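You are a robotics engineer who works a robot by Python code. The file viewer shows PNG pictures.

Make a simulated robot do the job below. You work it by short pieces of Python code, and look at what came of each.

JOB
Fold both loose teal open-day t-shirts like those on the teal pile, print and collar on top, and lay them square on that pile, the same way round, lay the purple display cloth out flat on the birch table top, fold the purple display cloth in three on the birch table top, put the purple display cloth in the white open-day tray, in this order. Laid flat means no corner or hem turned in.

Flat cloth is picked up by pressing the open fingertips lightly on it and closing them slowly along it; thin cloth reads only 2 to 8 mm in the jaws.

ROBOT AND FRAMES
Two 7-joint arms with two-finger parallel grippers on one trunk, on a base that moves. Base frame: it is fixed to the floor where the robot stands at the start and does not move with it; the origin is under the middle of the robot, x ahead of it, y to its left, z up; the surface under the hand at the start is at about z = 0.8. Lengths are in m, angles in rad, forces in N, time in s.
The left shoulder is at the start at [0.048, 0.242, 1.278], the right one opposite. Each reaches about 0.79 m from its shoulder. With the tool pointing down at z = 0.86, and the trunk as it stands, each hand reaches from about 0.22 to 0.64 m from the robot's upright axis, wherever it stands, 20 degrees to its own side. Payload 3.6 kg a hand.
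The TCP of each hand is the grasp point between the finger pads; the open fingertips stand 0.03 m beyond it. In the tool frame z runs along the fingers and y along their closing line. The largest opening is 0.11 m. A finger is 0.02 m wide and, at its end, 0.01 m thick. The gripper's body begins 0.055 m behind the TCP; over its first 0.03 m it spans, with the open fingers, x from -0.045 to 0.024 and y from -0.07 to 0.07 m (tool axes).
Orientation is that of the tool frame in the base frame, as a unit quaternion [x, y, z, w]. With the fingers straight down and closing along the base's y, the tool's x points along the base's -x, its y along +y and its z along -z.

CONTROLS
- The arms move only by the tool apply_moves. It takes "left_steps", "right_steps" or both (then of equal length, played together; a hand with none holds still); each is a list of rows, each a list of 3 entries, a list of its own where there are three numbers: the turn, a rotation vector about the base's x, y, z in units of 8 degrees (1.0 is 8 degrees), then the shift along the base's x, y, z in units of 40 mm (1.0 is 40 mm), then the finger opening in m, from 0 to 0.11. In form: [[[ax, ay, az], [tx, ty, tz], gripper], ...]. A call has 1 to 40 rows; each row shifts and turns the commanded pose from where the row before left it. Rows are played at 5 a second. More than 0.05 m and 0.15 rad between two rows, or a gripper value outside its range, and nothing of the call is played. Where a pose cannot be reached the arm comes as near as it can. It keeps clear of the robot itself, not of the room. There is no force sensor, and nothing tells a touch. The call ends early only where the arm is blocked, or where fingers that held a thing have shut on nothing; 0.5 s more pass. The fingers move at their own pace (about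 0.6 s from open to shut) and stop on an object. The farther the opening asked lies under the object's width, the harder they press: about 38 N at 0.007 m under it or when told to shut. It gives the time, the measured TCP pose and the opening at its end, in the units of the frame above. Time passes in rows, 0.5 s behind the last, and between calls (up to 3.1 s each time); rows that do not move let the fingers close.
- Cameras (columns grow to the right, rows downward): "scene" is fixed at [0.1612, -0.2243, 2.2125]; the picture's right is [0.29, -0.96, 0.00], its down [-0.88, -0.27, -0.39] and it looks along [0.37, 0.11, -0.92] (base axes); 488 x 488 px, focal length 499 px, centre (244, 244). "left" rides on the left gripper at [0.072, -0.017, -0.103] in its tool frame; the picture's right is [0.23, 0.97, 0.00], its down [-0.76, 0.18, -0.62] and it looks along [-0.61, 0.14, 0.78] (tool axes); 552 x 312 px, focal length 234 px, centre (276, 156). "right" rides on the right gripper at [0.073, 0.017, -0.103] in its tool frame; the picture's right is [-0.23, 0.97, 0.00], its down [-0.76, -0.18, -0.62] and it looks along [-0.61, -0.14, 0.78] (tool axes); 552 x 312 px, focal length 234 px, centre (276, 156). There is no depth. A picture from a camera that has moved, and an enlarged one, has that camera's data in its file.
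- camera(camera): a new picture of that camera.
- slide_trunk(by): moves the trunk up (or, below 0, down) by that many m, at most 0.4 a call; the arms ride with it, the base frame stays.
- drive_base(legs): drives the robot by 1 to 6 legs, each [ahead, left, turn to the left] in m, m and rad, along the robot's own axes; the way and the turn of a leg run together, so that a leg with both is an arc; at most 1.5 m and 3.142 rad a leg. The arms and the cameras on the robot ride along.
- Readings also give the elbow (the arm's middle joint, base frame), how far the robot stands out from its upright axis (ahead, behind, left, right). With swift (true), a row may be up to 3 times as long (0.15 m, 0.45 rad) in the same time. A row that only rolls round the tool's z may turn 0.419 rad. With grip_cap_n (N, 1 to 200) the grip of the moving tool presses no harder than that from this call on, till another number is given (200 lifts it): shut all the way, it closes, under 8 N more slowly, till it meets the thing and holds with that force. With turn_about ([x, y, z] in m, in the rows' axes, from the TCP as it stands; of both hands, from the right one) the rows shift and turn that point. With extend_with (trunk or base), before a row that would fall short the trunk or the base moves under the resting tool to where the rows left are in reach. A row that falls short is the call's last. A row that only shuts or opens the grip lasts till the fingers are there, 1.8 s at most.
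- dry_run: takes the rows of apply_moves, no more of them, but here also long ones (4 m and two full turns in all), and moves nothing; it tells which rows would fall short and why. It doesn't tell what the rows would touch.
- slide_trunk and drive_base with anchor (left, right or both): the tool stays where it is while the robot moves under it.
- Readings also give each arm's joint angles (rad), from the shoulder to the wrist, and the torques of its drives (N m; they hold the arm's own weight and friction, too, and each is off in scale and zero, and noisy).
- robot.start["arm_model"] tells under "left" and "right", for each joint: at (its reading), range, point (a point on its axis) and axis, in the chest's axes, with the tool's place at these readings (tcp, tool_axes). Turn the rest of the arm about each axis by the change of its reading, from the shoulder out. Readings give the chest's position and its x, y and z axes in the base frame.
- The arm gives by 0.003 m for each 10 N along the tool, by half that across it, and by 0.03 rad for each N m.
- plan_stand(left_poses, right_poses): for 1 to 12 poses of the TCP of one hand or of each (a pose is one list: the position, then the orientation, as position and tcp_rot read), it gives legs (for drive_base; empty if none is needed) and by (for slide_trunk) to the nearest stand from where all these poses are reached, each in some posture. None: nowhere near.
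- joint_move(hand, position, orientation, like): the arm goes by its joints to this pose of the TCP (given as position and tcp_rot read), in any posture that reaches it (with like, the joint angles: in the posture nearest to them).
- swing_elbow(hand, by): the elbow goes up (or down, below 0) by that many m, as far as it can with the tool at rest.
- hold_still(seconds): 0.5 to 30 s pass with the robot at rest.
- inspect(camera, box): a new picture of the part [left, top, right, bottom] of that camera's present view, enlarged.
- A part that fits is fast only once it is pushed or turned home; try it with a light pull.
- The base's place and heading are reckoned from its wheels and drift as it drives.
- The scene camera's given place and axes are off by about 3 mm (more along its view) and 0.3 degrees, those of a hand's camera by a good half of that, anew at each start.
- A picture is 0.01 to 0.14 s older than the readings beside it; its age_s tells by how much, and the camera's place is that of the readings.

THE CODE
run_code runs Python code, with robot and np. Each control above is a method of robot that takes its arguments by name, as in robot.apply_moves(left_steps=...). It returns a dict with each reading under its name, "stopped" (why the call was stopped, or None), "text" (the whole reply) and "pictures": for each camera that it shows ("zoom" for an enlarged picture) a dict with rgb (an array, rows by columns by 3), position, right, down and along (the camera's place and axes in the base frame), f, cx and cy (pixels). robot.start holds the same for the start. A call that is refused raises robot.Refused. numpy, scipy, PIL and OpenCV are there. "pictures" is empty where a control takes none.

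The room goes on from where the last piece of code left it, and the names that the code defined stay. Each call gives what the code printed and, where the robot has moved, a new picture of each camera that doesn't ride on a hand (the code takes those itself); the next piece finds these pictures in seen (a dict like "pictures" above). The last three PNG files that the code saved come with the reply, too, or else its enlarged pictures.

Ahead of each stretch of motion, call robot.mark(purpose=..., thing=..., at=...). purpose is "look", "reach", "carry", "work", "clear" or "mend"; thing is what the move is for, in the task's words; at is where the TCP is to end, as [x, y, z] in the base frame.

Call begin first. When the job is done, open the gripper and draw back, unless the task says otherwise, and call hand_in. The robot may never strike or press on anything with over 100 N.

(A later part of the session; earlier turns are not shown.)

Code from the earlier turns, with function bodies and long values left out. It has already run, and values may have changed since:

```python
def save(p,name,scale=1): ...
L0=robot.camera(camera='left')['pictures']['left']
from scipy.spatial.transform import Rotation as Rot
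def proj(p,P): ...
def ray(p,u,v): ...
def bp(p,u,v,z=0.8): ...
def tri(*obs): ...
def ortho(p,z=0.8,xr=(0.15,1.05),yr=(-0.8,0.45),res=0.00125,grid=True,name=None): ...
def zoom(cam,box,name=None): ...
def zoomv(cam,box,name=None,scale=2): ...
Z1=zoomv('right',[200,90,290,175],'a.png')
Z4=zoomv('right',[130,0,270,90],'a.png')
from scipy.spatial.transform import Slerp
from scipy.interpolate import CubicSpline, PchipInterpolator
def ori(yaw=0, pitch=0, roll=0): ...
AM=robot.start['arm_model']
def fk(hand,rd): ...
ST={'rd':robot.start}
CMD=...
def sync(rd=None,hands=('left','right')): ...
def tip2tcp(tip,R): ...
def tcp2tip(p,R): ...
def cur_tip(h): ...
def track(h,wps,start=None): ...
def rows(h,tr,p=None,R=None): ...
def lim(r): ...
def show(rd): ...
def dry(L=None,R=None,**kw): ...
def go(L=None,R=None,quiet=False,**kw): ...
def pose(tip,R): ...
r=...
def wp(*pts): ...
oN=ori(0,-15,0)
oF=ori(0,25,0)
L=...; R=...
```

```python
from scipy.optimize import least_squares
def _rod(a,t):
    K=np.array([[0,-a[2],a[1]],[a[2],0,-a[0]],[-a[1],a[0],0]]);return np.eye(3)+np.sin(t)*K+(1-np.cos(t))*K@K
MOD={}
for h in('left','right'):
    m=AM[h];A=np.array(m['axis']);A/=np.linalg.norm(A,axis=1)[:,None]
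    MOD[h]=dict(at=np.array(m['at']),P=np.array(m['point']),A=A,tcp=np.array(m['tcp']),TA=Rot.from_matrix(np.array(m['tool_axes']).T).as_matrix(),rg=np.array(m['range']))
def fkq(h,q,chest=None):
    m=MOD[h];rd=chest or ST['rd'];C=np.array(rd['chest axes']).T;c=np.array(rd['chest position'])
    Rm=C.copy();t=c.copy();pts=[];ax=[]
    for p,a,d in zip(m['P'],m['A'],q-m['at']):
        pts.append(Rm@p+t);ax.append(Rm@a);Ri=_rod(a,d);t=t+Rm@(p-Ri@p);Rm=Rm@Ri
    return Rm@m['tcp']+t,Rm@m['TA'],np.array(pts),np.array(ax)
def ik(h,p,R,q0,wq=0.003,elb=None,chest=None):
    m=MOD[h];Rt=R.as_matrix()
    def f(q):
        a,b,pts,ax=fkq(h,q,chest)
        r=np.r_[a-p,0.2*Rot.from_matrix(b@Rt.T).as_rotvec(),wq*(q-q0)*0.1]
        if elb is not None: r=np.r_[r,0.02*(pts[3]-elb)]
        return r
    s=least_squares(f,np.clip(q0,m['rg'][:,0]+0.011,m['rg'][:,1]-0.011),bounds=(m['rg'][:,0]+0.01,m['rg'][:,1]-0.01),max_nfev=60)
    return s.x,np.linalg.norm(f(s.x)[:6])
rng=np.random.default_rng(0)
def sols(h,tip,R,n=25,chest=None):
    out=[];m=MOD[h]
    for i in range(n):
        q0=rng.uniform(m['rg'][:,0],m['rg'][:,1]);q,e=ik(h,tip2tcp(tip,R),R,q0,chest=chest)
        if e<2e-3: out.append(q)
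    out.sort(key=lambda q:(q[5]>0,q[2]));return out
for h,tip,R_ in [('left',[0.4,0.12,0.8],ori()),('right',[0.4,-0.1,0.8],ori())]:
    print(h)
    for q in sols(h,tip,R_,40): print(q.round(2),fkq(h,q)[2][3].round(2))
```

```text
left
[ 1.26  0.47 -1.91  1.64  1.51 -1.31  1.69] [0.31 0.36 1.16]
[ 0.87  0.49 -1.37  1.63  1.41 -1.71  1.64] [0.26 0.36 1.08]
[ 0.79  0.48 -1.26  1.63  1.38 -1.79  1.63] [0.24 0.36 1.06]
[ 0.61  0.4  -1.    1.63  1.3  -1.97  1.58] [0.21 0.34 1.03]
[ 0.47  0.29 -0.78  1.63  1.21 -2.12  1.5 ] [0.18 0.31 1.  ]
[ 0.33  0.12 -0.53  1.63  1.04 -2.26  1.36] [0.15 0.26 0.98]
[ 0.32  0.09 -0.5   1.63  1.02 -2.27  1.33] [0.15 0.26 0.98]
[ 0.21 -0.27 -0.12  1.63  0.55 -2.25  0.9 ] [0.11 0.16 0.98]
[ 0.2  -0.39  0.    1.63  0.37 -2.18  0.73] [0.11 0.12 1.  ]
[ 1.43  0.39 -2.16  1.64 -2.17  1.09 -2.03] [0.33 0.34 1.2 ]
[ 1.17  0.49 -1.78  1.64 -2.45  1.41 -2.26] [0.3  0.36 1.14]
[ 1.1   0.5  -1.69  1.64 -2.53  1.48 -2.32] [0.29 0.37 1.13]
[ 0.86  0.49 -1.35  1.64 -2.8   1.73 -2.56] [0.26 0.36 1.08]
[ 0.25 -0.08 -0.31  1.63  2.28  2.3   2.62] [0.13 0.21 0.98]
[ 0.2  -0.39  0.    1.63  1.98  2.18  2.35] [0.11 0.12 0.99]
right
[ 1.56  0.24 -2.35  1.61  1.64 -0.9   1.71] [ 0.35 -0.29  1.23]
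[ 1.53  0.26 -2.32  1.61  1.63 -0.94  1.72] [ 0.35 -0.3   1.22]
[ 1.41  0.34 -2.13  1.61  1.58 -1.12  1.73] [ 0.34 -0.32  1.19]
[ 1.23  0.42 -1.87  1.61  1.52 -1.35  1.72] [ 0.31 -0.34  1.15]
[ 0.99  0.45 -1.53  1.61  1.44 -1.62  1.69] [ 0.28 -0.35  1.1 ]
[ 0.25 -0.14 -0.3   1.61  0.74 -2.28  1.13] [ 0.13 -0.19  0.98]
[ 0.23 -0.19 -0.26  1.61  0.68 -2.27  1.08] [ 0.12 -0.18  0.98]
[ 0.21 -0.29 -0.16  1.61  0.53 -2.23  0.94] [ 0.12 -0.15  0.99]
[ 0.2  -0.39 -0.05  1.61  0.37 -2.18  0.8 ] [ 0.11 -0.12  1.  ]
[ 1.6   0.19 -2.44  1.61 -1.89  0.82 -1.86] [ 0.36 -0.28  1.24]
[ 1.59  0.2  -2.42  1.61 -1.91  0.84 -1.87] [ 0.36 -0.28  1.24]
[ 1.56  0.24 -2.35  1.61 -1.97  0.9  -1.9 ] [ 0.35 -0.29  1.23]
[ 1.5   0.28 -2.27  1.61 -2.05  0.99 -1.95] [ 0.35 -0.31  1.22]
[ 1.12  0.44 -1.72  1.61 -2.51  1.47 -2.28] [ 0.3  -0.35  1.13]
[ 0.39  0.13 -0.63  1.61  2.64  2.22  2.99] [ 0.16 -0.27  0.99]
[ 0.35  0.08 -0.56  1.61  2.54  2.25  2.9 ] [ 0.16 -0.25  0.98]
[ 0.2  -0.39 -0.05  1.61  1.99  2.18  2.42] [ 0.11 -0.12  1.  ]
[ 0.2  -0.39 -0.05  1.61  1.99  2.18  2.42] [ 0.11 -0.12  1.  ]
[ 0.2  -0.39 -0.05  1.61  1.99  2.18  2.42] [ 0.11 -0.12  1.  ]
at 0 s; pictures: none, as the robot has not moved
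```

```python
qB=np.array([0.9,0.5,-1.4,1.63,1.41,-1.7,1.64])
for h,tip,R_ in [('left',[0.27,-0.03,0.95],ori(0,-12)),('left',[0.30,0.05,1.0],ori(0,-8)),('right',[0.40,-0.22,0.98],ori(0,15)),('right',[0.33,-0.25,1.05],ori(0,10))]:
    q1,e=ik(h,tip2tcp(tip,R_),R_,qB);q0=np.array(ST['rd'][h+'_joint angles'])
    print(h,q1.round(2),e)
    for s in np.linspace(0,1,9):
        a,b,pts,ax=fkq(h,q0+(q1-q0)*s);print('  ',(a+b[:,2]*0.03).round(2),'wrist',pts[5].round(2),'elb',pts[3].round(2))
```

```text
left [ 1.31  0.15 -1.63  1.9   2.02 -1.86  2.35] 8.119901153823902e-07
   [0.34 0.07 1.43] wrist [0.34 0.07 1.65] elb [0.22 0.3  1.53]
   [ 0.35 -0.01  1.38] wrist [0.39 0.05 1.59] elb [0.26 0.29 1.5 ]
   [ 0.34 -0.1   1.36] wrist [0.41 0.03 1.52] elb [0.3  0.29 1.46]
   [ 0.35 -0.18  1.37] wrist [0.43 0.01 1.44] elb [0.32 0.28 1.42]
   [ 0.41 -0.22  1.36] wrist [0.43 0.   1.37] elb [0.34 0.28 1.37]
   [ 0.47 -0.22  1.28] wrist [ 0.41 -0.01  1.31] elb [0.36 0.27 1.33]
   [ 0.47 -0.18  1.13] wrist [ 0.39 -0.02  1.25] elb [0.36 0.27 1.27]
   [ 0.38 -0.12  1.  ] wrist [ 0.35 -0.03  1.2 ] elb [0.36 0.26 1.22]
   [ 0.27 -0.03  0.95] wrist [ 0.32 -0.03  1.17] elb [0.34 0.26 1.17]
left [ 1.47  0.41 -1.61  2.11  2.12 -1.87  2.3 ] 8.266114999501817e-07
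   [0.34 0.07 1.43] wrist [0.34 0.07 1.65] elb [0.22 0.3  1.53]
   [ 0.35 -0.    1.38] wrist [0.38 0.06 1.59] elb [0.26 0.3  1.5 ]
   [ 0.33 -0.09  1.38] wrist [0.4  0.05 1.53] elb [0.28 0.31 1.47]
   [ 0.34 -0.15  1.4 ] wrist [0.41 0.05 1.47] elb [0.31 0.31 1.43]
   [ 0.4  -0.18  1.4 ] wrist [0.42 0.04 1.41] elb [0.33 0.32 1.4 ]
   [ 0.47 -0.17  1.33] wrist [0.41 0.04 1.35] elb [0.34 0.32 1.35]
   [ 0.48 -0.12  1.19] wrist [0.39 0.04 1.3 ] elb [0.35 0.33 1.31]
   [ 0.41 -0.04  1.06] wrist [0.36 0.05 1.25] elb [0.35 0.33 1.27]
   [0.3  0.05 1.  ] wrist [0.33 0.05 1.22] elb [0.34 0.34 1.23]
right [ 1.12  0.97 -1.28  2.27  1.6  -1.88  1.84] 4.4243984261754334e-07
   [ 0.3  -0.18  1.4 ] wrist [ 0.3  -0.18  1.62] elb [ 0.2  -0.42  1.49]
   [ 0.32 -0.12  1.36] wrist [ 0.34 -0.19  1.57] elb [ 0.23 -0.43  1.45]
   [ 0.31 -0.04  1.36] wrist [ 0.37 -0.19  1.51] elb [ 0.25 -0.44  1.41]
   [0.33 0.01 1.4 ] wrist [ 0.39 -0.2   1.45] elb [ 0.27 -0.45  1.37]
   [0.41 0.02 1.42] wrist [ 0.4  -0.2   1.39] elb [ 0.27 -0.45  1.33]
   [ 0.51 -0.02  1.37] wrist [ 0.4  -0.21  1.34] elb [ 0.27 -0.46  1.29]
   [ 0.55 -0.08  1.23] wrist [ 0.39 -0.21  1.28] elb [ 0.26 -0.47  1.25]
   [ 0.51 -0.15  1.08] wrist [ 0.37 -0.22  1.24] elb [ 0.25 -0.48  1.21]
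   [ 0.4  -0.22  0.98] wrist [ 0.34 -0.22  1.19] elb [ 0.22 -0.48  1.18]
right [ 1.33  1.18 -1.28  2.5   1.99 -1.98  1.95] 0.00019910624151913604
   [ 0.3  -0.18  1.4 ] wrist [ 0.3  -0.18  1.62] elb [ 0.2  -0.42  1.49]
   [ 0.3  -0.12  1.36] wrist [ 0.33 -0.19  1.57] elb [ 0.22 -0.44  1.45]
   [ 0.28 -0.05  1.37] wrist [ 0.35 -0.2   1.52] elb [ 0.24 -0.45  1.42]
   [ 0.3  -0.    1.43] wrist [ 0.36 -0.21  1.47] elb [ 0.24 -0.46  1.38]
   [ 0.37 -0.    1.46] wrist [ 0.36 -0.22  1.42] elb [ 0.24 -0.48  1.35]
   [ 0.46 -0.04  1.4 ] wrist [ 0.35 -0.23  1.38] elb [ 0.24 -0.49  1.31]
   [ 0.5  -0.1   1.27] wrist [ 0.34 -0.24  1.33] elb [ 0.23 -0.5   1.28]
   [ 0.44 -0.17  1.13] wrist [ 0.32 -0.24  1.3 ] elb [ 0.21 -0.51  1.26]
   [ 0.33 -0.25  1.05] wrist [ 0.29 -0.25  1.27] elb [ 0.19 -0.52  1.24]
at 0 s; pictures: none, as the robot has not moved
```

```python
for h,tip,R_,el in [('left',[0.37,0.28,1.0],ori(0,12),[0.2,0.47,1.12]),('right',[0.28,0.10,0.95],ori(0,-12),[0.33,-0.18,1.17]),('right',[0.30,0.0,1.0],ori(0,-12),[0.33,-0.28,1.2])]:
    q1,e=ik(h,tip2tcp(tip,R_),R_,qB,elb=np.array(el));q0=np.array(ST['rd'][h+'_joint angles'])
    print(h,q1.round(2),e)
    p0=fkq(h,q0)[0];p1=fkq(h,q1)[0];u=(p1-p0)/np.linalg.norm(p1-p0)
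    for s in np.linspace(0,1,9):
        a,b,pts,ax=fkq(h,q0+(q1-q0)*s);d=a-p0;print('  ',(a+b[:,2]*0.03).round(2),'wrist',pts[5].round(2),'elb',pts[3].round(2),'dev %.2f'%np.linalg.norm(d-u*(d@u)))
for tip in ([0.215,0.2,0.8],[0.215,0.09,0.81]):
  for R_ in (ori(0,-15,0),ori(0,-20,15)):
    print(tip)
    for q in sols('right',tip,R_,20):
        if q[5]<0: print(q.round(2),fkq('right',q)[2][3].round(2))
```

```text
left [ 0.51  0.96 -0.5   2.35  1.85 -2.32  1.78] 3.505621491936674e-05
   [0.34 0.07 1.43] wrist [0.34 0.07 1.65] elb [0.22 0.3  1.53] dev 0.00
   [ 0.35 -0.    1.39] wrist [0.39 0.08 1.59] elb [0.27 0.32 1.48] dev 0.08
   [ 0.34 -0.07  1.41] wrist [0.42 0.11 1.52] elb [0.31 0.35 1.41] dev 0.12
   [ 0.39 -0.08  1.48] wrist [0.44 0.14 1.46] elb [0.32 0.38 1.34] dev 0.11
   [ 0.49 -0.02  1.49] wrist [0.44 0.17 1.39] elb [0.32 0.4  1.27] dev 0.15
   [0.58 0.05 1.38] wrist [0.42 0.2  1.33] elb [0.29 0.43 1.21] dev 0.21
   [0.58 0.13 1.22] wrist [0.4  0.23 1.28] elb [0.25 0.45 1.16] dev 0.20
   [0.49 0.2  1.07] wrist [0.37 0.26 1.24] elb [0.2  0.47 1.13] dev 0.12
   [0.37 0.28 1.  ] wrist [0.32 0.28 1.22] elb [0.15 0.49 1.12] dev 0.00
right [ 1.29 -0.08 -1.59  1.63  2.03 -1.91  2.32] 5.155046472440451e-06
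   [ 0.3  -0.18  1.4 ] wrist [ 0.3  -0.18  1.62] elb [ 0.2  -0.42  1.49] dev 0.00
   [ 0.31 -0.09  1.36] wrist [ 0.35 -0.15  1.57] elb [ 0.24 -0.4   1.47] dev 0.06
   [0.3  0.03 1.36] wrist [ 0.39 -0.11  1.51] elb [ 0.28 -0.37  1.44] dev 0.14
   [0.32 0.12 1.39] wrist [ 0.41 -0.07  1.45] elb [ 0.32 -0.34  1.41] dev 0.22
   [0.4  0.19 1.39] wrist [ 0.42 -0.03  1.38] elb [ 0.34 -0.31  1.36] dev 0.29
   [0.48 0.21 1.3 ] wrist [0.42 0.   1.32] elb [ 0.36 -0.28  1.32] dev 0.30
   [0.49 0.2  1.15] wrist [0.4  0.04 1.26] elb [ 0.36 -0.25  1.27] dev 0.25
   [0.4  0.16 1.01] wrist [0.37 0.07 1.21] elb [ 0.35 -0.22  1.22] dev 0.13
   [0.28 0.1  0.95] wrist [0.33 0.1  1.17] elb [ 0.34 -0.19  1.17] dev 0.00
right [ 1.37  0.24 -1.5   1.94  2.2  -2.01  2.36] 2.9447969276401665e-06
   [ 0.3  -0.18  1.4 ] wrist [ 0.3  -0.18  1.62] elb [ 0.2  -0.42  1.49] dev 0.00
   [ 0.3  -0.09  1.36] wrist [ 0.34 -0.16  1.57] elb [ 0.24 -0.41  1.47] dev 0.06
   [0.29 0.01 1.37] wrist [ 0.37 -0.13  1.52] elb [ 0.27 -0.39  1.44] dev 0.14
   [0.3  0.09 1.42] wrist [ 0.39 -0.1   1.47] elb [ 0.3  -0.37  1.41] dev 0.22
   [0.38 0.14 1.43] wrist [ 0.4  -0.08  1.41] elb [ 0.32 -0.36  1.37] dev 0.28
   [0.47 0.15 1.34] wrist [ 0.4  -0.06  1.35] elb [ 0.34 -0.34  1.33] dev 0.29
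   [0.48 0.13 1.19] wrist [ 0.39 -0.04  1.3 ] elb [ 0.35 -0.32  1.29] dev 0.24
   [0.4  0.07 1.06] wrist [ 0.37 -0.02  1.26] elb [ 0.35 -0.31  1.24] dev 0.12
   [0.3 0.  1. ] wrist [0.35 0.   1.22] elb [ 0.35 -0.29  1.2 ] dev 0.00
[0.215, 0.2, 0.8]
[0.215, 0.2, 0.8]
[ 0.96 -0.28 -1.79  1.15  1.71 -1.28  1.75] [ 0.27 -0.13  1.09]
[ 0.66 -0.27 -1.39  1.15  1.42 -1.64  1.75] [ 0.21 -0.13  1.04]
[ 0.62 -0.28 -1.34  1.15  1.39 -1.68  1.74] [ 0.2  -0.13  1.03]
[ 0.62 -0.28 -1.34  1.15  1.39 -1.68  1.74] [ 0.2  -0.13  1.03]
[ 0.37 -0.38 -0.99  1.15  1.1  -1.92  1.63] [ 0.14 -0.1   1.01]
[ 0.35 -0.39 -0.97  1.15  1.08 -1.93  1.62] [ 0.14 -0.1   1.01]
[ 0.35 -0.39 -0.97  1.15  1.08 -1.93  1.62] [ 0.14 -0.1   1.01]
[ 0.35 -0.39 -0.97  1.15  1.08 -1.93  1.62] [ 0.14 -0.1   1.01]
[0.215, 0.09, 0.81]
[ 1.49 -0.33 -2.32  1.52  2.   -0.93  1.98] [ 0.33 -0.12  1.21]
[ 1.4  -0.26 -2.23  1.52  1.92 -1.06  2.04] [ 0.33 -0.14  1.19]
[ 1.39 -0.25 -2.21  1.52  1.9  -1.09  2.05] [ 0.33 -0.14  1.18]
[ 0.21 -0.25 -0.93  1.52  1.2  -2.54  2.02] [ 0.1  -0.14  0.99]
[ 0.17 -0.28 -0.88  1.52  1.14 -2.55  1.98] [ 0.09 -0.13  0.99]
[0.215, 0.09, 0.81]
[ 1.55 -0.25 -2.44  1.62  2.05 -0.48  1.6 ] [ 0.34 -0.15  1.23]
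[ 1.2   0.03 -2.01  1.62  1.71 -1.04  1.84] [ 0.32 -0.22  1.13]
[ 1.07  0.08 -1.87  1.62  1.65 -1.21  1.86] [ 0.31 -0.24  1.1 ]
[ 0.91  0.11 -1.68  1.62  1.6  -1.42  1.87] [ 0.28 -0.25  1.07]
[ 0.75  0.11 -1.5   1.62  1.54 -1.62  1.87] [ 0.24 -0.25  1.03]
at 0 s; pictures: none, as the robot has not moved
```

```python
def swing(h,q0,q1):
    p0=fkq(h,q0)[0];p1=fkq(h,q1)[0];Ld=np.linalg.norm(p1-p0);u=(p1-p0)/Ld;dev=0;T=[]
    for s in np.linspace(0,1,25):
        a,b,pts,ax=fkq(h,q0+(q1-q0)*s);d=a-p0;t=np.clip(d@u,0,Ld);dev=max(dev,np.linalg.norm(d-u*t));T.append(a+b[:,2]*0.03)
    T=np.array(T);return dev,T
for h,cands in [('left',[([0.30,0.27,1.08],0),([0.33,0.27,1.0],0),([0.36,0.27,0.92],0),([0.40,0.28,0.9],10),([0.45,0.28,0.9],20),([0.33,0.2,1.0],0)]),('right',[([0.30,0.0,1.0],-12),([0.3,-0.15,1.0],-10),([0.26,0.15,0.88],-15),([0.35,0.1,1.1],0),([0.3,-0.25,1.0],0)])]:
  q0=np.array(ST['rd'][h+'_joint angles'])
  for tip,pt in cands:
    for ez in (1.05,1.15,1.25):
        R_=ori(0,pt);q1,e=ik(h,tip2tcp(tip,R_),R_,qB,elb=np.array([0.2,0.45 if h=='left' else -0.4,ez]))
        dev,T=swing(h,q0,q1);i=T[:,0].argmax()
        print(h,tip,pt,q1.round(2),'e%.3f dev %.2f'%(e,dev),'xmax',T[i].round(2),'y',T[:,1].min().round(2),T[:,1].max().round(2))
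```

```text
left [0.3, 0.27, 1.08] 0 [ 0.82  1.02 -0.53  2.47  2.82 -2.85  2.51] e0.000 dev 0.19 xmax [0.54 0.04 1.39] y -0.09 0.27
left [0.3, 0.27, 1.08] 0 [ 0.82  1.02 -0.53  2.47  2.82 -2.85  2.51] e0.000 dev 0.19 xmax [0.54 0.04 1.39] y -0.09 0.27
left [0.3, 0.27, 1.08] 0 [ 1.2   1.2  -0.98  2.47  2.42 -2.26  2.04] e0.000 dev 0.19 xmax [0.54 0.06 1.37] y -0.06 0.27
left [0.33, 0.27, 1.0] 0 [ 0.51  0.86 -0.45  2.34  2.43 -2.85  2.26] e0.000 dev 0.23 xmax [0.59 0.04 1.33] y -0.1 0.27
left [0.33, 0.27, 1.0] 0 [ 0.65  1.   -0.65  2.34  2.16 -2.44  1.98] e0.000 dev 0.23 xmax [0.59 0.07 1.3 ] y -0.08 0.27
left [0.33, 0.27, 1.0] 0 [ 1.47  1.19 -1.6   2.34  1.94 -1.78  1.71] e0.000 dev 0.21 xmax [0.57 0.08 1.27] y -0.05 0.27
left [0.36, 0.27, 0.92] 0 [ 0.41  0.79 -0.53  2.13  1.81 -2.4   1.71] e0.000 dev 0.27 xmax [0.63 0.07 1.26] y -0.1 0.27
left [0.36, 0.27, 0.92] 0 [ 0.77  1.02 -1.02  2.13  1.73 -1.94  1.61] e0.000 dev 0.25 xmax [0.62 0.09 1.21] y -0.07 0.27
left [0.36, 0.27, 0.92] 0 [ 1.53  1.06 -1.93  2.13  1.68 -1.44  1.55] e0.000 dev 0.23 xmax [0.59 0.07 1.2 ] y -0.05 0.27
left [0.4, 0.28, 0.9] 10 [ 0.38  0.82 -0.55  2.08  1.44 -2.05  1.42] e0.000 dev 0.26 xmax [0.64 0.1  1.22] y -0.09 0.28
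left [0.4, 0.28, 0.9] 10 [ 0.79  1.04 -1.1   2.08  1.44 -1.68  1.48] e0.000 dev 0.24 xmax [0.62 0.09 1.21] y -0.06 0.28
left [0.4, 0.28, 0.9] 10 [ 1.54  1.05 -2.02  2.08  1.41 -1.25  1.54] e0.000 dev 0.22 xmax [0.59 0.1  1.15] y -0.03 0.28
left [0.45, 0.28, 0.9] 20 [ 0.42  0.8  -0.59  2.01  1.2  -1.81  1.29] e0.000 dev 0.24 xmax [0.65 0.12 1.19] y -0.09 0.28
left [0.45, 0.28, 0.9] 20 [ 0.82  1.01 -1.14  2.01  1.22 -1.51  1.42] e0.000 dev 0.23 xmax [0.63 0.11 1.17] y -0.06 0.28
left [0.45, 0.28, 0.9] 20 [ 1.51  1.01 -2.    2.01  1.19 -1.15  1.59] e0.000 dev 0.21 xmax [0.6  0.09 1.15] y -0.03 0.28
left [0.33, 0.2, 1.0] 0 [ 0.73  0.73 -0.75  2.33  2.42 -2.85  2.5 ] e0.000 dev 0.23 xmax [ 0.56 -0.03  1.32] y -0.12 0.2
left [0.33, 0.2, 1.0] 0 [ 0.93  0.85 -0.98  2.33  2.15 -2.4   2.21] e0.000 dev 0.22 xmax [ 0.56 -0.01  1.29] y -0.11 0.2
left [0.33, 0.2, 1.0] 0 [ 1.46  0.95 -1.59  2.33  1.96 -1.84  1.97] e0.000 dev 0.21 xmax [0.54 0.   1.26] y -0.09 0.2
right [0.3, 0.0, 1.0] -12 [ 0.98  0.14 -1.12  1.94  2.53 -2.85  2.89] e0.000 dev 0.31 xmax [0.51 0.13 1.3 ] y -0.18 0.14
right [0.3, 0.0, 1.0] -12 [ 1.14  0.2  -1.27  1.94  2.29 -2.41  2.58] e0.000 dev 0.30 xmax [0.51 0.14 1.28] y -0.18 0.14
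right [0.3, 0.0, 1.0] -12 [ 1.46  0.25 -1.59  1.94  2.19 -1.89  2.29] e0.000 dev 0.29 xmax [0.48 0.14 1.25] y -0.18 0.15
right [0.3, -0.15, 1.0] -10 [ 0.87  0.61 -0.94  2.26  2.61 -2.85  2.71] e0.000 dev 0.27 xmax [0.52 0.03 1.32] y -0.18 0.06
right [0.3, -0.15, 1.0] -10 [ 0.98  0.66 -1.06  2.26  2.4  -2.55  2.48] e0.000 dev 0.27 xmax [0.52 0.02 1.28] y -0.18 0.06
right [0.3, -0.15, 1.0] -10 [ 1.46  0.76 -1.6   2.26  2.15 -1.88  2.1 ] e0.000 dev 0.25 xmax [0.5  0.02 1.25] y -0.18 0.06
right [0.26, 0.15, 0.88] -15 [ 0.85 -0.26 -1.36  1.32  1.73 -2.18  2.24] e0.000 dev 0.34 xmax [0.56 0.22 1.19] y -0.18 0.22
right [0.26, 0.15, 0.88] -15 [ 1.   -0.25 -1.52  1.32  1.82 -1.97  2.19] e0.000 dev 0.33 xmax [0.54 0.23 1.19] y -0.18 0.23
right [0.26, 0.15, 0.88] -15 [ 1.22 -0.26 -1.76  1.32  1.95 -1.66  2.11] e0.000 dev 0.32 xmax [0.51 0.25 1.14] y -0.18 0.25
right [0.35, 0.1, 1.1] 0 [ 1.32 -0.18 -1.13  1.61  2.52 -2.85  2.92] e0.000 dev 0.32 xmax [0.52 0.19 1.34] y -0.18 0.2
right [0.35, 0.1, 1.1] 0 [ 1.37 -0.16 -1.18  1.61  2.42 -2.67  2.78] e0.000 dev 0.32 xmax [0.51 0.2  1.36] y -0.18 0.2
right [0.35, 0.1, 1.1] 0 [ 1.63 -0.09 -1.42  1.61  2.3  -2.13  2.43] e0.000 dev 0.30 xmax [0.5  0.21 1.34] y -0.18 0.21
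right [0.3, -0.25, 1.0] 0 [ 0.51  0.87 -0.51  2.45  2.44 -2.85  2.39] e0.000 dev 0.24 xmax [ 0.53 -0.07  1.28] y -0.25 0.02
right [0.3, -0.25, 1.0] 0 [ 0.58  0.93 -0.6   2.45  2.27 -2.62  2.22] e0.000 dev 0.23 xmax [ 0.53 -0.07  1.3 ] y -0.25 0.02
right [0.3, -0.25, 1.0] 0 [ 1.5   1.17 -1.66  2.45  1.91 -1.78  1.85] e0.000 dev 0.21 xmax [ 0.5  -0.07  1.26] y -0.25 0.0
at 0 s; pictures: none, as the robot has not moved
```

```python
def jmove(h,tip,R_,like):
    rd=robot.joint_move(hand=h,position=list(map(float,tip2tcp(tip,R_))),orientation=list(map(float,R_.as_quat())),like=list(map(float,like)))
    ST['rd']=rd;CMD[h]['p']=tip2tcp(tip,R_);CMD[h]['R']=R_;show(rd);return rd
tipL=[0.31,0.25,1.07];tipR=[0.30,-0.26,1.05]
qL,e=ik('left',tip2tcp(tipL,ori()),ori(),qB,elb=np.array([0.24,0.48,1.27]));print(qL.round(2),e,swing('left',np.array(ST['rd']['left_joint angles']),qL)[0])
qR,e=ik('right',tip2tcp(tipR,ori()),ori(),qB,elb=np.array([0.24,-0.48,1.27]));print(qR.round(2),e,swing('right',np.array(ST['rd']['right_joint angles']),qR)[0])
robot.mark(purpose='reach',thing='flat teal t-shirt',at=list(map(float,tip2tcp(tipL,ori()))))
try:
    jmove('left',tipL,ori(),qL)
    robot.mark(purpose='reach',thing='flat teal t-shirt',at=list(map(float,tip2tcp(tipR,ori()))))
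    jmove('right',tipR,ori(),qR)
except robot.Refused as ex: print('refused',ex)
```

```text
[ 1.53  1.16 -1.39  2.44  2.27 -2.03  1.95] 3.757299113060495e-05 0.18508867384052682
[ 1.58  1.22 -1.53  2.47  2.16 -1.92  1.87] 5.1522638727818594e-05 0.2015873587873044
l tip [0.3103 0.25   1.0697] err [ 0.3  0.1 -0.3] rerr 0.003 g 0.11 elb [0.198, 0.5169, 1.2679] q [1.55, 1.162, -1.41, 2.438, 2.271, -2.018, 1.946]
r tip [ 0.2997 -0.1829  1.3984] err [-0.1  0.3  0.3] rerr 0.000 g 0.11 elb [0.2, -0.42, 1.485] q [2.587, 0.7, -1.573, 1.763, -1.761, 2.594, -2.951]
t 5.3 stopped None chest [0.0283, 0.0001, 1.279] base [0.0005, 0.0025, -0.001]
l tip [0.3107 0.2496 1.0696] err [ 0.7 -0.3 -0.4] rerr 0.003 g 0.11 elb [0.1979, 0.516, 1.268] q [1.55, 1.161, -1.41, 2.438, 2.271, -2.018, 1.944]
r tip [ 0.3002 -0.2602  1.0494] err [ 0.2 -0.1 -0.6] rerr 0.002 g 0.11 elb [0.183, -0.524, 1.2701] q [1.588, 1.218, -1.538, 2.475, 2.155, -1.915, 1.873]
t 10.6 stopped None chest [0.0285, -0.0001, 1.2789] base [0.0005, 0.0025, -0.001]
at 11 s; pictures: scene
```

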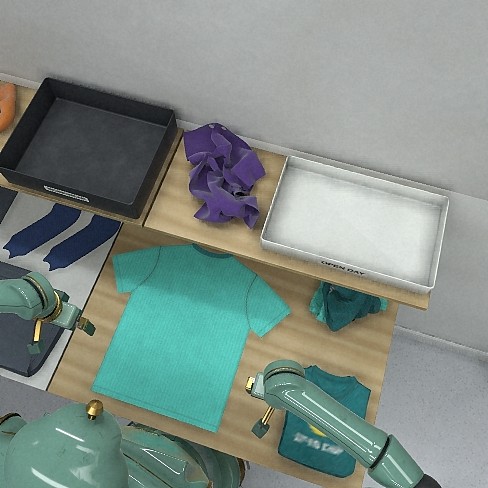

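```python
def cam(c): return robot.camera(camera=c)['pictures'][c]
L1=cam('left');R1=cam('right')
save(L1,'a.png',2);save(R1,'b.png',2)
Zp=zoomv('scene',[265,355,395,485],'c.png')
oN=ori(0,-15,0);oF=ori(0,25,0)
L=wp(([0.215,-0.115,0.80],oN),([0.215,-0.06,0.86],oN),([0.215,0.0,0.81],oN),([0.35,0.15,0.9],ori()),([0.54,0.28,0.8],oF),([0.54,0.14,0.92],oF),([0.54,0.0,0.81],oF))
R=wp(([0.54,-0.2,0.80],oF),([0.54,-0.06,0.92],oF),([0.54,0.08,0.81],oF),([0.38,-0.05,0.9],ori()),([0.215,0.2,0.8],oN),([0.215,0.14,0.86],oN),([0.215,0.08,0.81],oN))
dry(L,R)
```

```text
left_steps 7 [0.463 0.436]
right_steps 7 [0.345 0.436]
right hand would fall short: row 5 (row 5: the arm would meet the robot's body; short by 0.032 m and 0.035 rad; another posture of the arm reaches the last pose; with extend_with the robot looks for a place from which the rows are in reach)
at 11 s; pictures: scene, a.png, b.png, c.png
```

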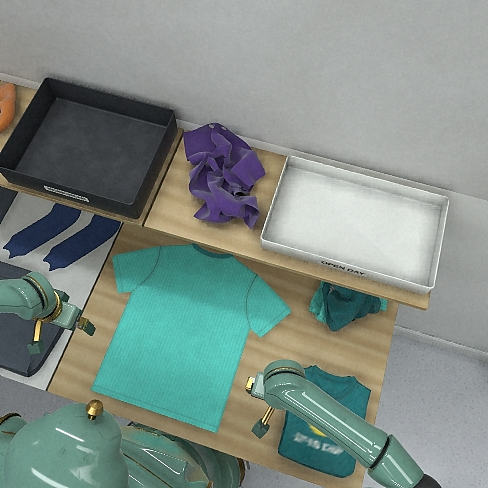

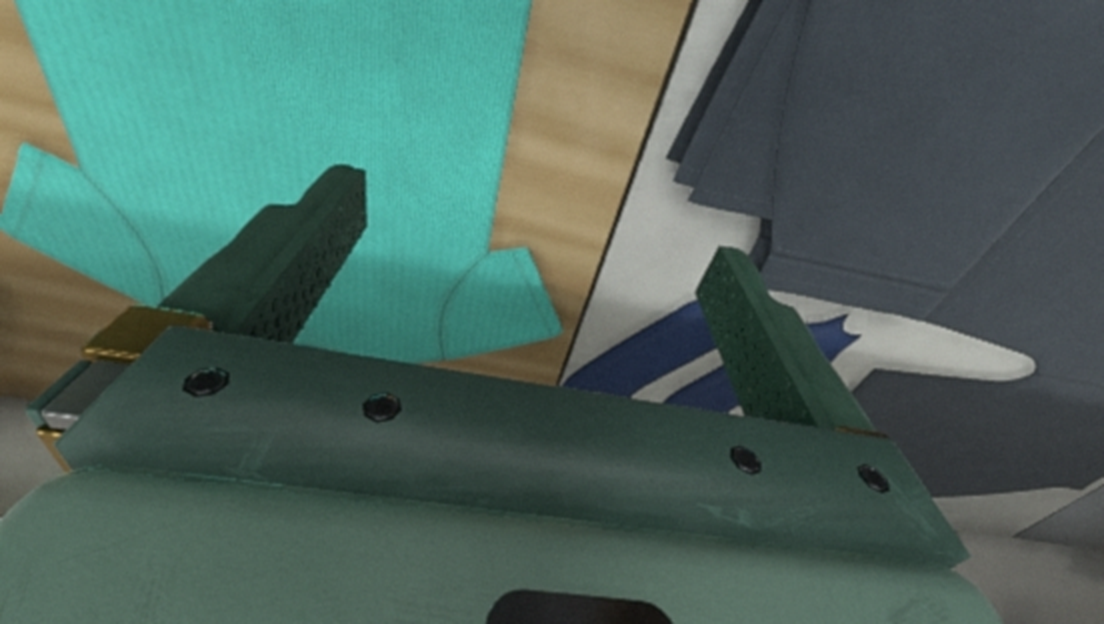

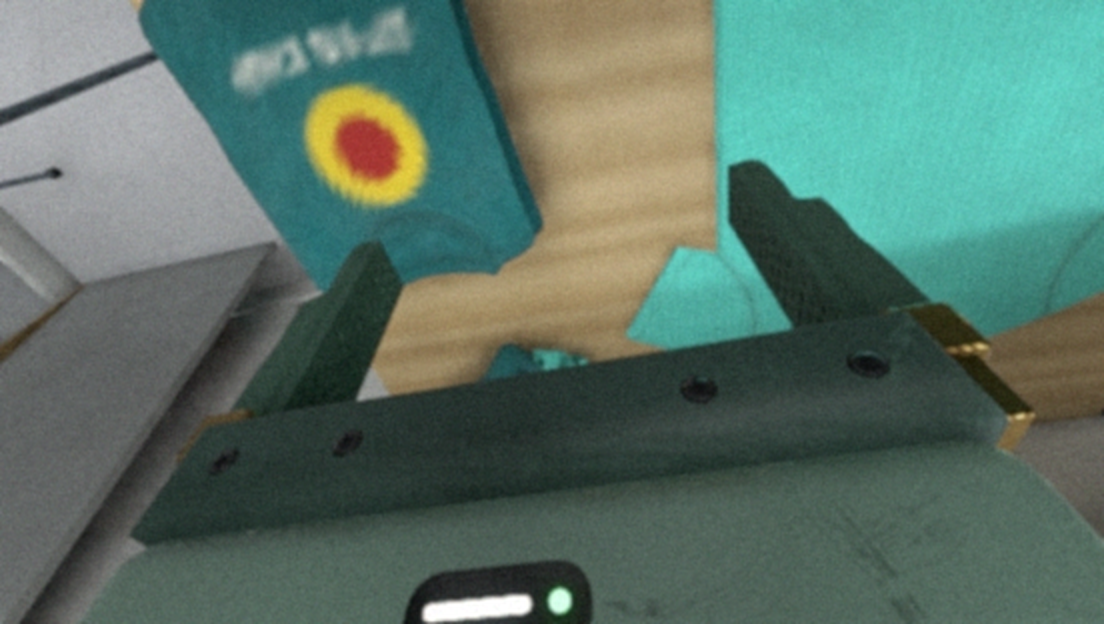

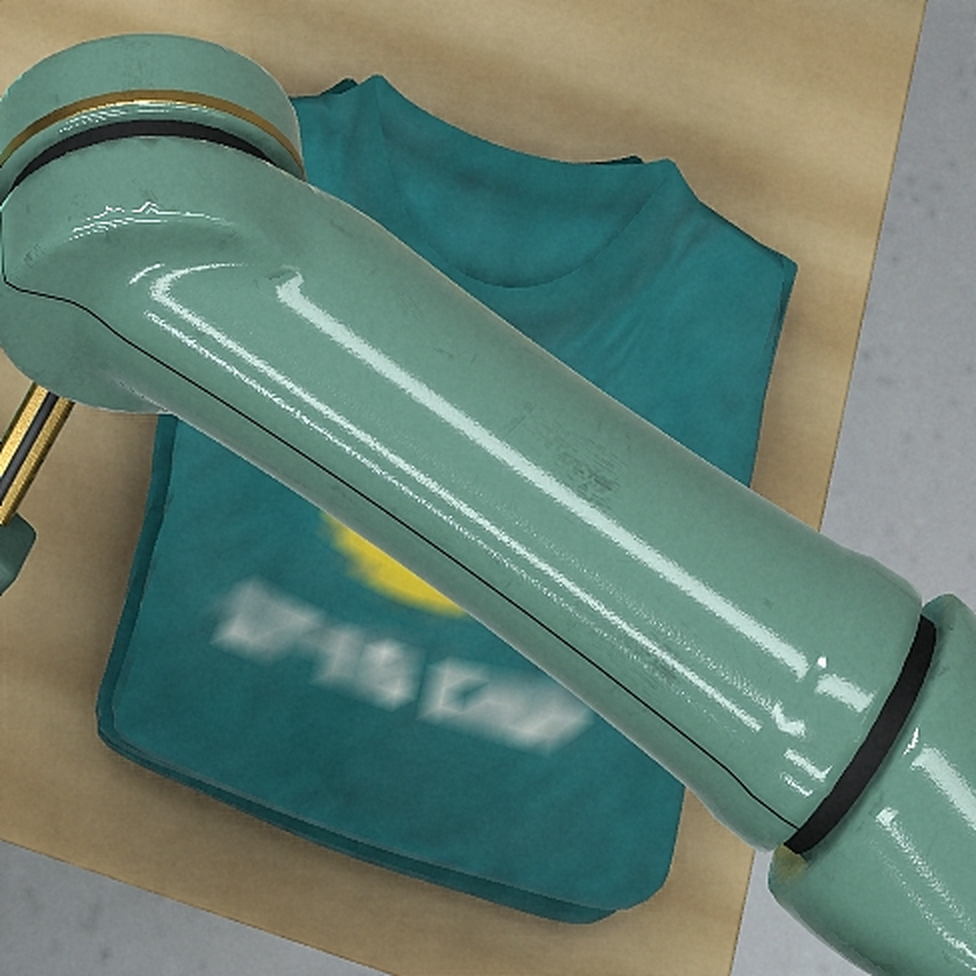

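```python
S1=zoomv('scene',[70,220,310,460],'c.png')
ortho(L1,z=0.802,xr=(0.15,0.8),yr=(-0.55,0.4),res=0.001,name='a.png');ortho(R1,z=0.802,xr=(0.15,0.8),yr=(-0.55,0.4),res=0.001,name='b.png');ortho(S1,z=0.802,xr=(0.15,0.8),yr=(-0.55,0.4),res=0.001,name='c.png')
print('R sleeve low',tri((L1,11,71.5),(R1,339,123)), bp(R1,339,123,.802),bp(L1,11,71.5,.802))
print('R sleeve tip',bp(R1,313.5,169.5,.802), tri((R1,313.5,169.5),(Z1,396,50.5)))
print('L sleeve tip',bp(L1,281.5,167.5,.802),'low',bp(L1,263,123.5,.802), tri((L1,281.5,167.5),(L0,331.5,102)))
print('pile red',tri((R1,183,73.5),(Z4,270,119)))
print([bp(Zp,u/2,v/2,0.83).round(3)[:2] for u,v in [(380,75),(668,158),(797,265),(655,905),(113,740)]])
for o in (ori(0,-15,15),ori(0,-25,0),ori(0,-20,20),ori(0,-10,25)):
    R=wp(([0.38,-0.05,0.9],ori()),([0.215,0.2,0.8],o),([0.215,0.14,0.86],o),([0.215,0.08,0.81],oN))
    L=wp(([0.35,0.25,0.9],ori()),([0.54,0.28,0.8],oF),([0.54,0.14,0.92],oF),([0.54,0.0,0.81],oF))
    dry(L,R)
```

```text
R sleeve low (array([ 0.47388398, -0.17860031,  0.79933271]), [array([-0.1,  0.5]), array([-0.1, -0.5])]) [ 0.47330404 -0.17900071  0.802     ] [ 0.47122706 -0.17531805  0.802     ]
R sleeve tip [ 0.57870072 -0.24064382  0.802     ] (array([ 0.57532413, -0.24049903,  0.80559313]), [array([ 0.1, -0. ]), array([-0.1, -0. ])])
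L sleeve tip [0.57822474 0.32491815 0.802     ] low [0.4745343  0.26179492 0.802     ] (array([0.58010268, 0.32756516, 0.80178082]), [array([0.9, 0.7]), array([-0.6, -0.5])])
pile red (array([ 0.31119453, -0.3959943 ,  0.85128673]), [array([1.2, 0.6]), array([-2.2, -1.4])])
[array([ 0.434, -0.345]), array([ 0.436, -0.452]), array([ 0.413, -0.503]), array([ 0.195, -0.498]), array([ 0.191, -0.311])]
left_steps 4 [0.207 0.436]
right_steps 4 [0.306 0.37 ]
every row is in reach
left_steps 4 [0.207 0.436]
right_steps 4 [0.31  0.436]
right hand would fall short: row 2, 3 (row 2: joint 2 at its end (1 is at the shoulder); short by 0.033 m and 0.052 rad; another posture of the arm reaches the last pose; with extend_with the robot looks for a place from which the rows are in reach)
left_steps 4 [0.207 0.436]
right_steps 4 [0.304 0.492]
every row is in reach
left_steps 4 [0.207 0.436]
right_steps 4 [0.304 0.469]
every row is in reach
at 11 s; pictures: scene, a.png, b.png, c.png
```

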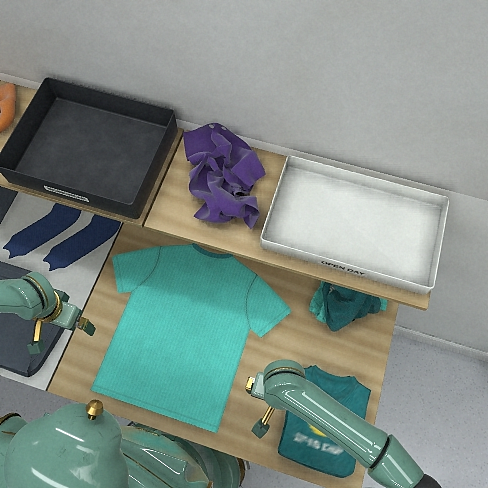

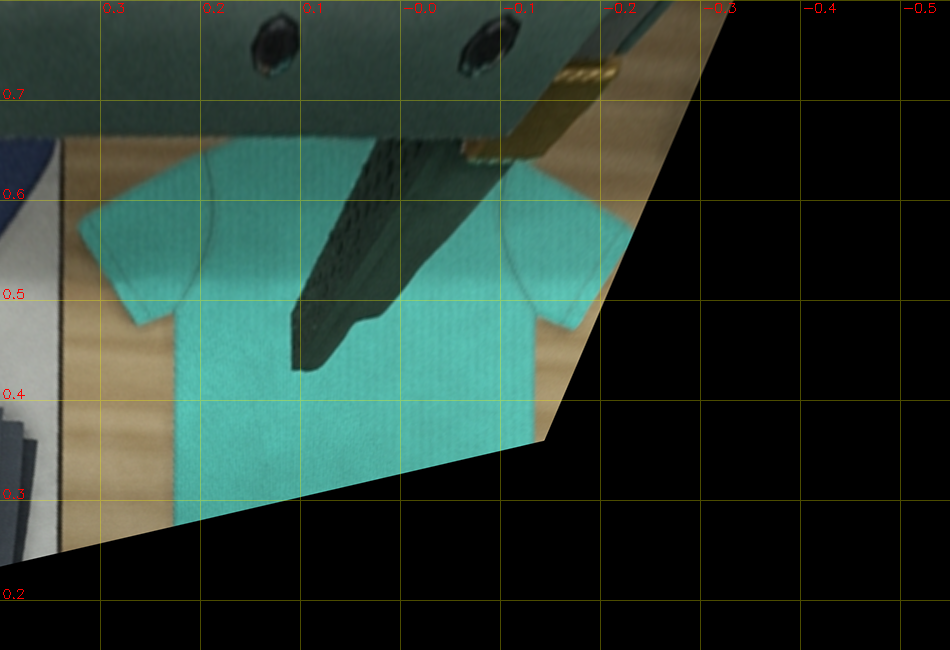

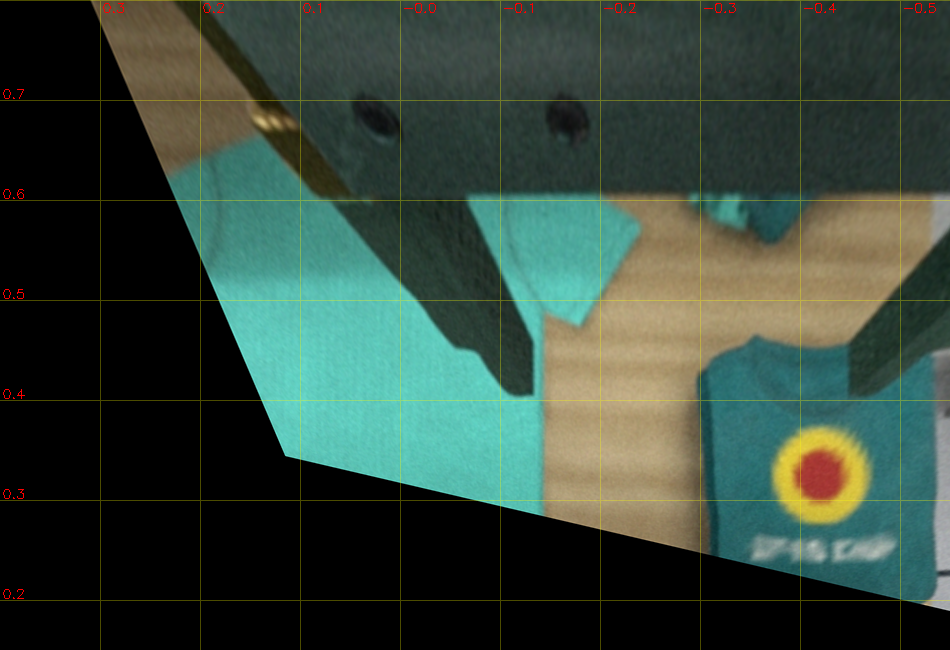

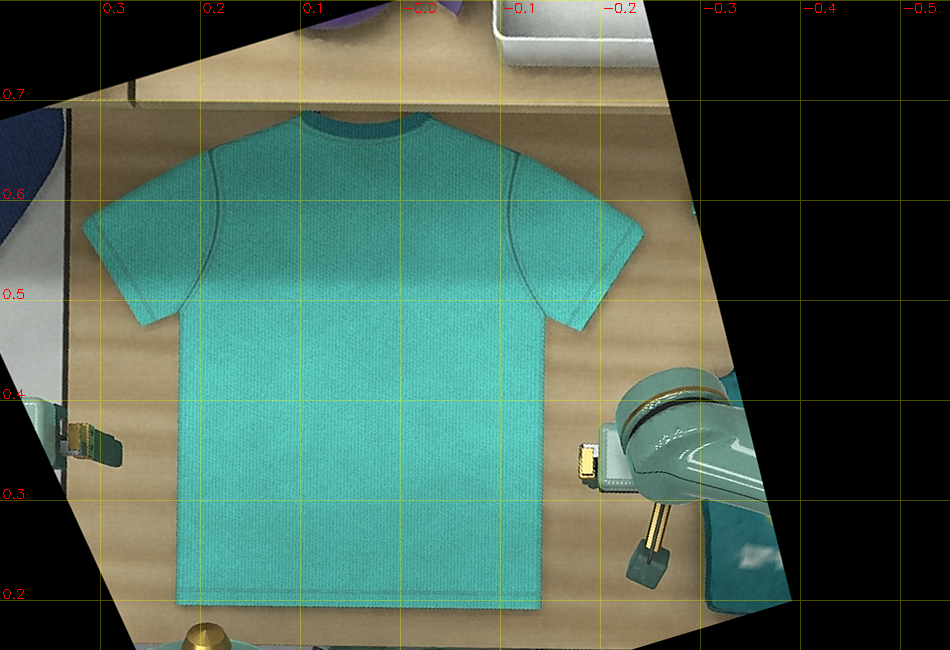

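```python
oN=ori(0,-12,0);oF=ori(0,22,0)
gL=np.array([0.216,-0.1155,0.812]);gR=np.array([0.546,-0.1975,0.814])
L=track('left',[(7,[0.27,0.05,0.94],ori(0,-8),0.07),(6,[0.222,-0.10,0.85],oN,0.04),(3,gL,oN,0.036)])
R=track('right',[(7,[0.42,-0.23,0.94],ori(0,14),0.07),(6,[0.53,-0.20,0.85],oF,0.04),(3,gR,oF,0.036)])
dry(L,R)
robot.mark(purpose='reach',thing='right sleeve and hem corner of the flat teal t-shirt',at=list(map(float,R[-1][0])))
go(L,R)
for h in('left','right'): print(fk(h,ST['rd']).round(3)[3:], ST['rd'][h+'_joint torques'])
save(cam('left'),'a.png',2);save(cam('right'),'b.png',2)
```

```text
left_steps 16 [0.037 0.02 ]
right_steps 16 [0.027 0.035]
every row is in reach
l tip [ 0.2163 -0.1158  0.8116] err [ 0.3 -0.3 -0.3] rerr 0.002 g 0.037 elb [0.275, 0.17, 1.075] q [0.934, -0.14, -1.73, 1.461, 1.614, -1.738, 2.208]
r tip [ 0.5465 -0.1975  0.8135] err [ 0.5  0.1 -0.5] rerr 0.002 g 0.037 elb [0.279, -0.3911, 1.128] q [1.068, 0.588, -1.536, 1.422, 1.087, -1.189, 1.391]
t 14.2 stopped None chest [0.0284, -0.0002, 1.2793] base [0.0005, 0.0025, -0.001]
[[ 0.275  0.17   1.075]
 [ 0.286  0.078  1.047]
 [ 0.262 -0.116  1.027]
 [ 0.25  -0.116  0.973]
 [ 0.222 -0.116  0.841]] [10.19, -4.62, 4.09, 3.02, -0.06, 0.15, -0.04]
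[[ 0.279 -0.391  1.128]
 [ 0.351 -0.342  1.084]
 [ 0.464 -0.197  1.018]
 [ 0.485 -0.197  0.967]
 [ 0.535 -0.198  0.842]] [14.28, 1.17, 5.97, 2.12, -0.33, 0.12, -0.01]
at 14 s; pictures: scene, a.png, b.png
```

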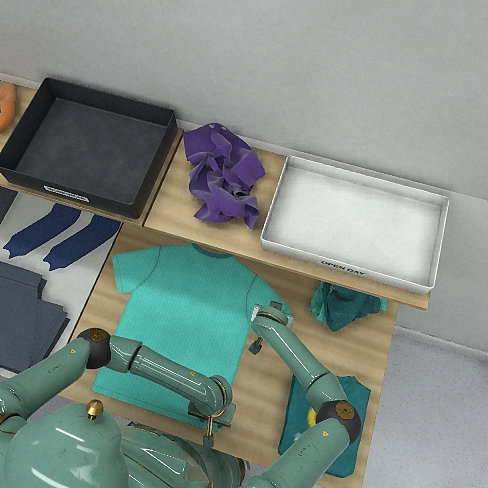

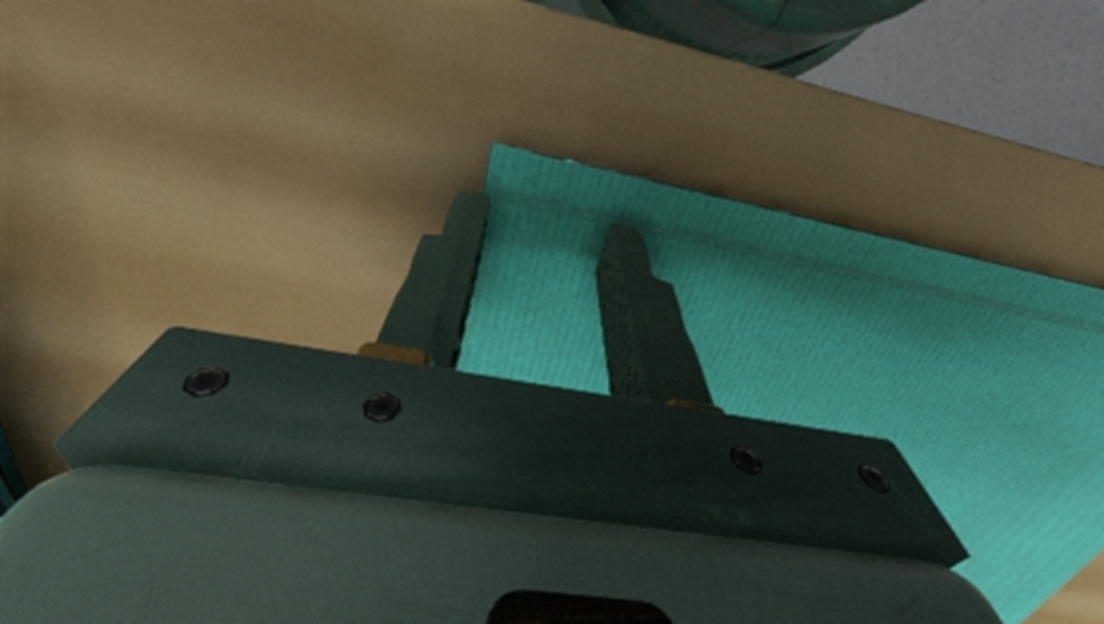

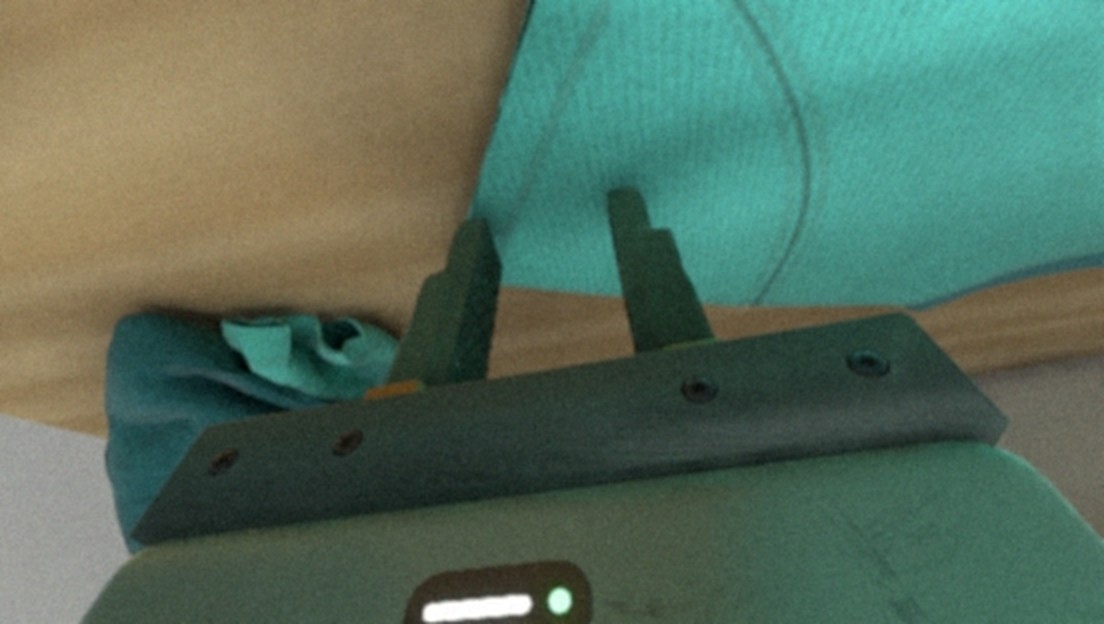

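```python
Lc=cam('left');Rc=cam('right')
print('hem corner',bp(Lc,246.5,71.5,0.803),'side',bp(Lc,243,97,0.803))
print('cuff',bp(Rc,266,2,0.803),bp(Rc,236,108,0.803))
gL=np.array([0.214,-0.112,0.800]);gR=np.array([0.546,-0.196,0.802])
robot.mark(purpose='reach',thing='right sleeve and hem corner of the flat teal t-shirt',at=list(map(float,tip2tcp(gR,oF))))
go(track('left',[(3,gL,None,None)]),track('right',[(3,gR,None,None)]))
for h in('left','right'): print(ST['rd'][h+'_joint torques'])
save(cam('left'),'a.png',2);save(cam('right'),'b.png',2)
```

```text
hem corner [ 0.19390023 -0.13895129  0.803     ] side [ 0.20993779 -0.13852238  0.803     ]
cuff [ 0.48329367 -0.18678926  0.803     ] [ 0.54213531 -0.22256608  0.803     ]
l tip [ 0.2142 -0.1129  0.8028] err [ 0.1 -1.   2.9] rerr 0.004 g 0.0368 elb [0.272, 0.171, 1.0709] q [0.918, -0.136, -1.74, 1.45, 1.59, -1.723, 2.192]
r tip [ 0.5468 -0.1958  0.8047] err [0.7 0.3 2.7] rerr 0.004 g 0.0363 elb [0.2789, -0.3859, 1.123] q [1.051, 0.571, -1.536, 1.391, 1.068, -1.166, 1.382]
t 15.7 stopped None chest [0.0271, 0.0001, 1.2793] base [0.0005, 0.0025, -0.001]
[7.97, -2.36, 2.29, 2.16, -0.19, -0.07, -0.06]
[11.13, 1.22, 3.63, 0.56, 0.12, 0.17, 0.05]
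at 16 s; pictures: scene, a.png, b.png
```

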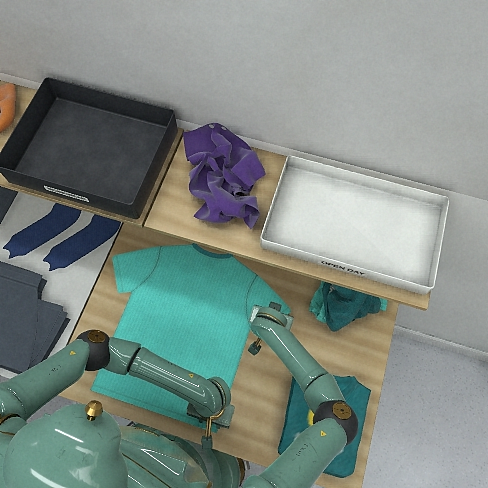

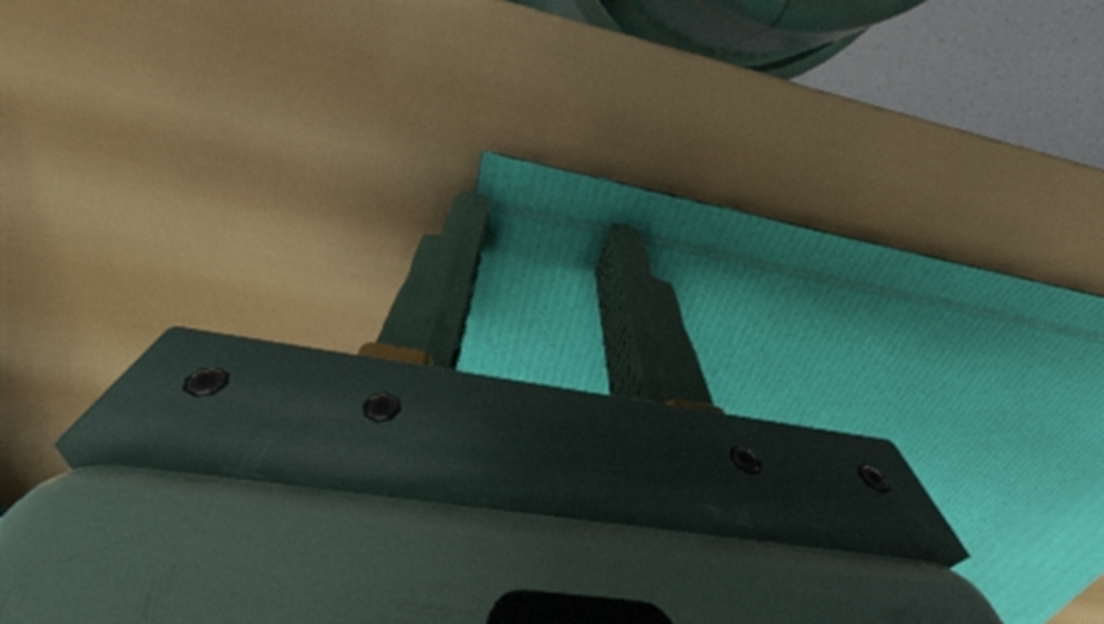

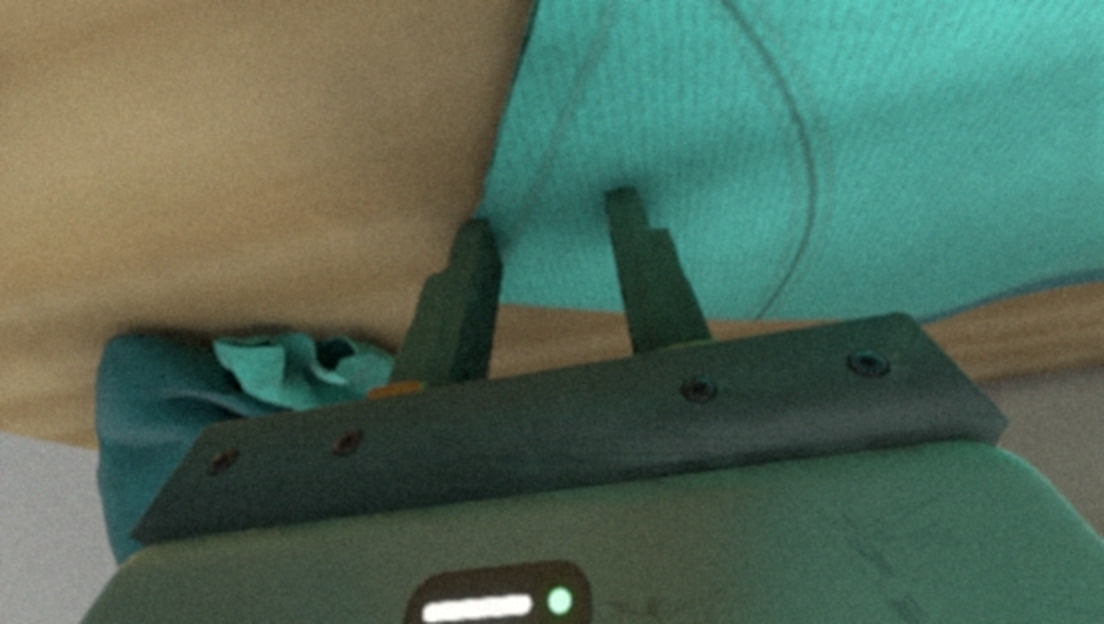

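```python
robot.mark(purpose='work',thing='fold the right side of the flat teal t-shirt',at=list(map(float,tip2tcp([0.546,0.07,0.82],oF))))
L=track('left',[(6,gL+[0,0.012,0.001],None,0.0)]);R=track('right',[(6,gR+[0,0.012,0.001],None,0.0)])
L+=[L[-1]]*2;R+=[R[-1]]*2
go(L,R)
zoomv('left',[216,60,346,170],'a.png');zoomv('right',[206,50,346,160],'b.png')
```

```text
l tip [ 0.2137 -0.1011  0.8033] err [-0.4 -1.   2.4] rerr 0.004 g 0.0055 elb [0.2749, 0.1839, 1.0699] q [0.923, -0.093, -1.744, 1.504, 1.585, -1.721, 2.206]
r tip [ 0.5466 -0.1851  0.8048] err [ 0.5 -1.   1.8] rerr 0.005 g 0.0027 elb [0.2809, -0.3788, 1.1201] q [1.051, 0.546, -1.534, 1.389, 1.061, -1.185, 1.408]
t 17.4 stopped None chest [0.0278, -0.0004, 1.2792] base [0.0005, 0.0025, -0.001]
at 17 s; pictures: scene, a.png, b.png
```

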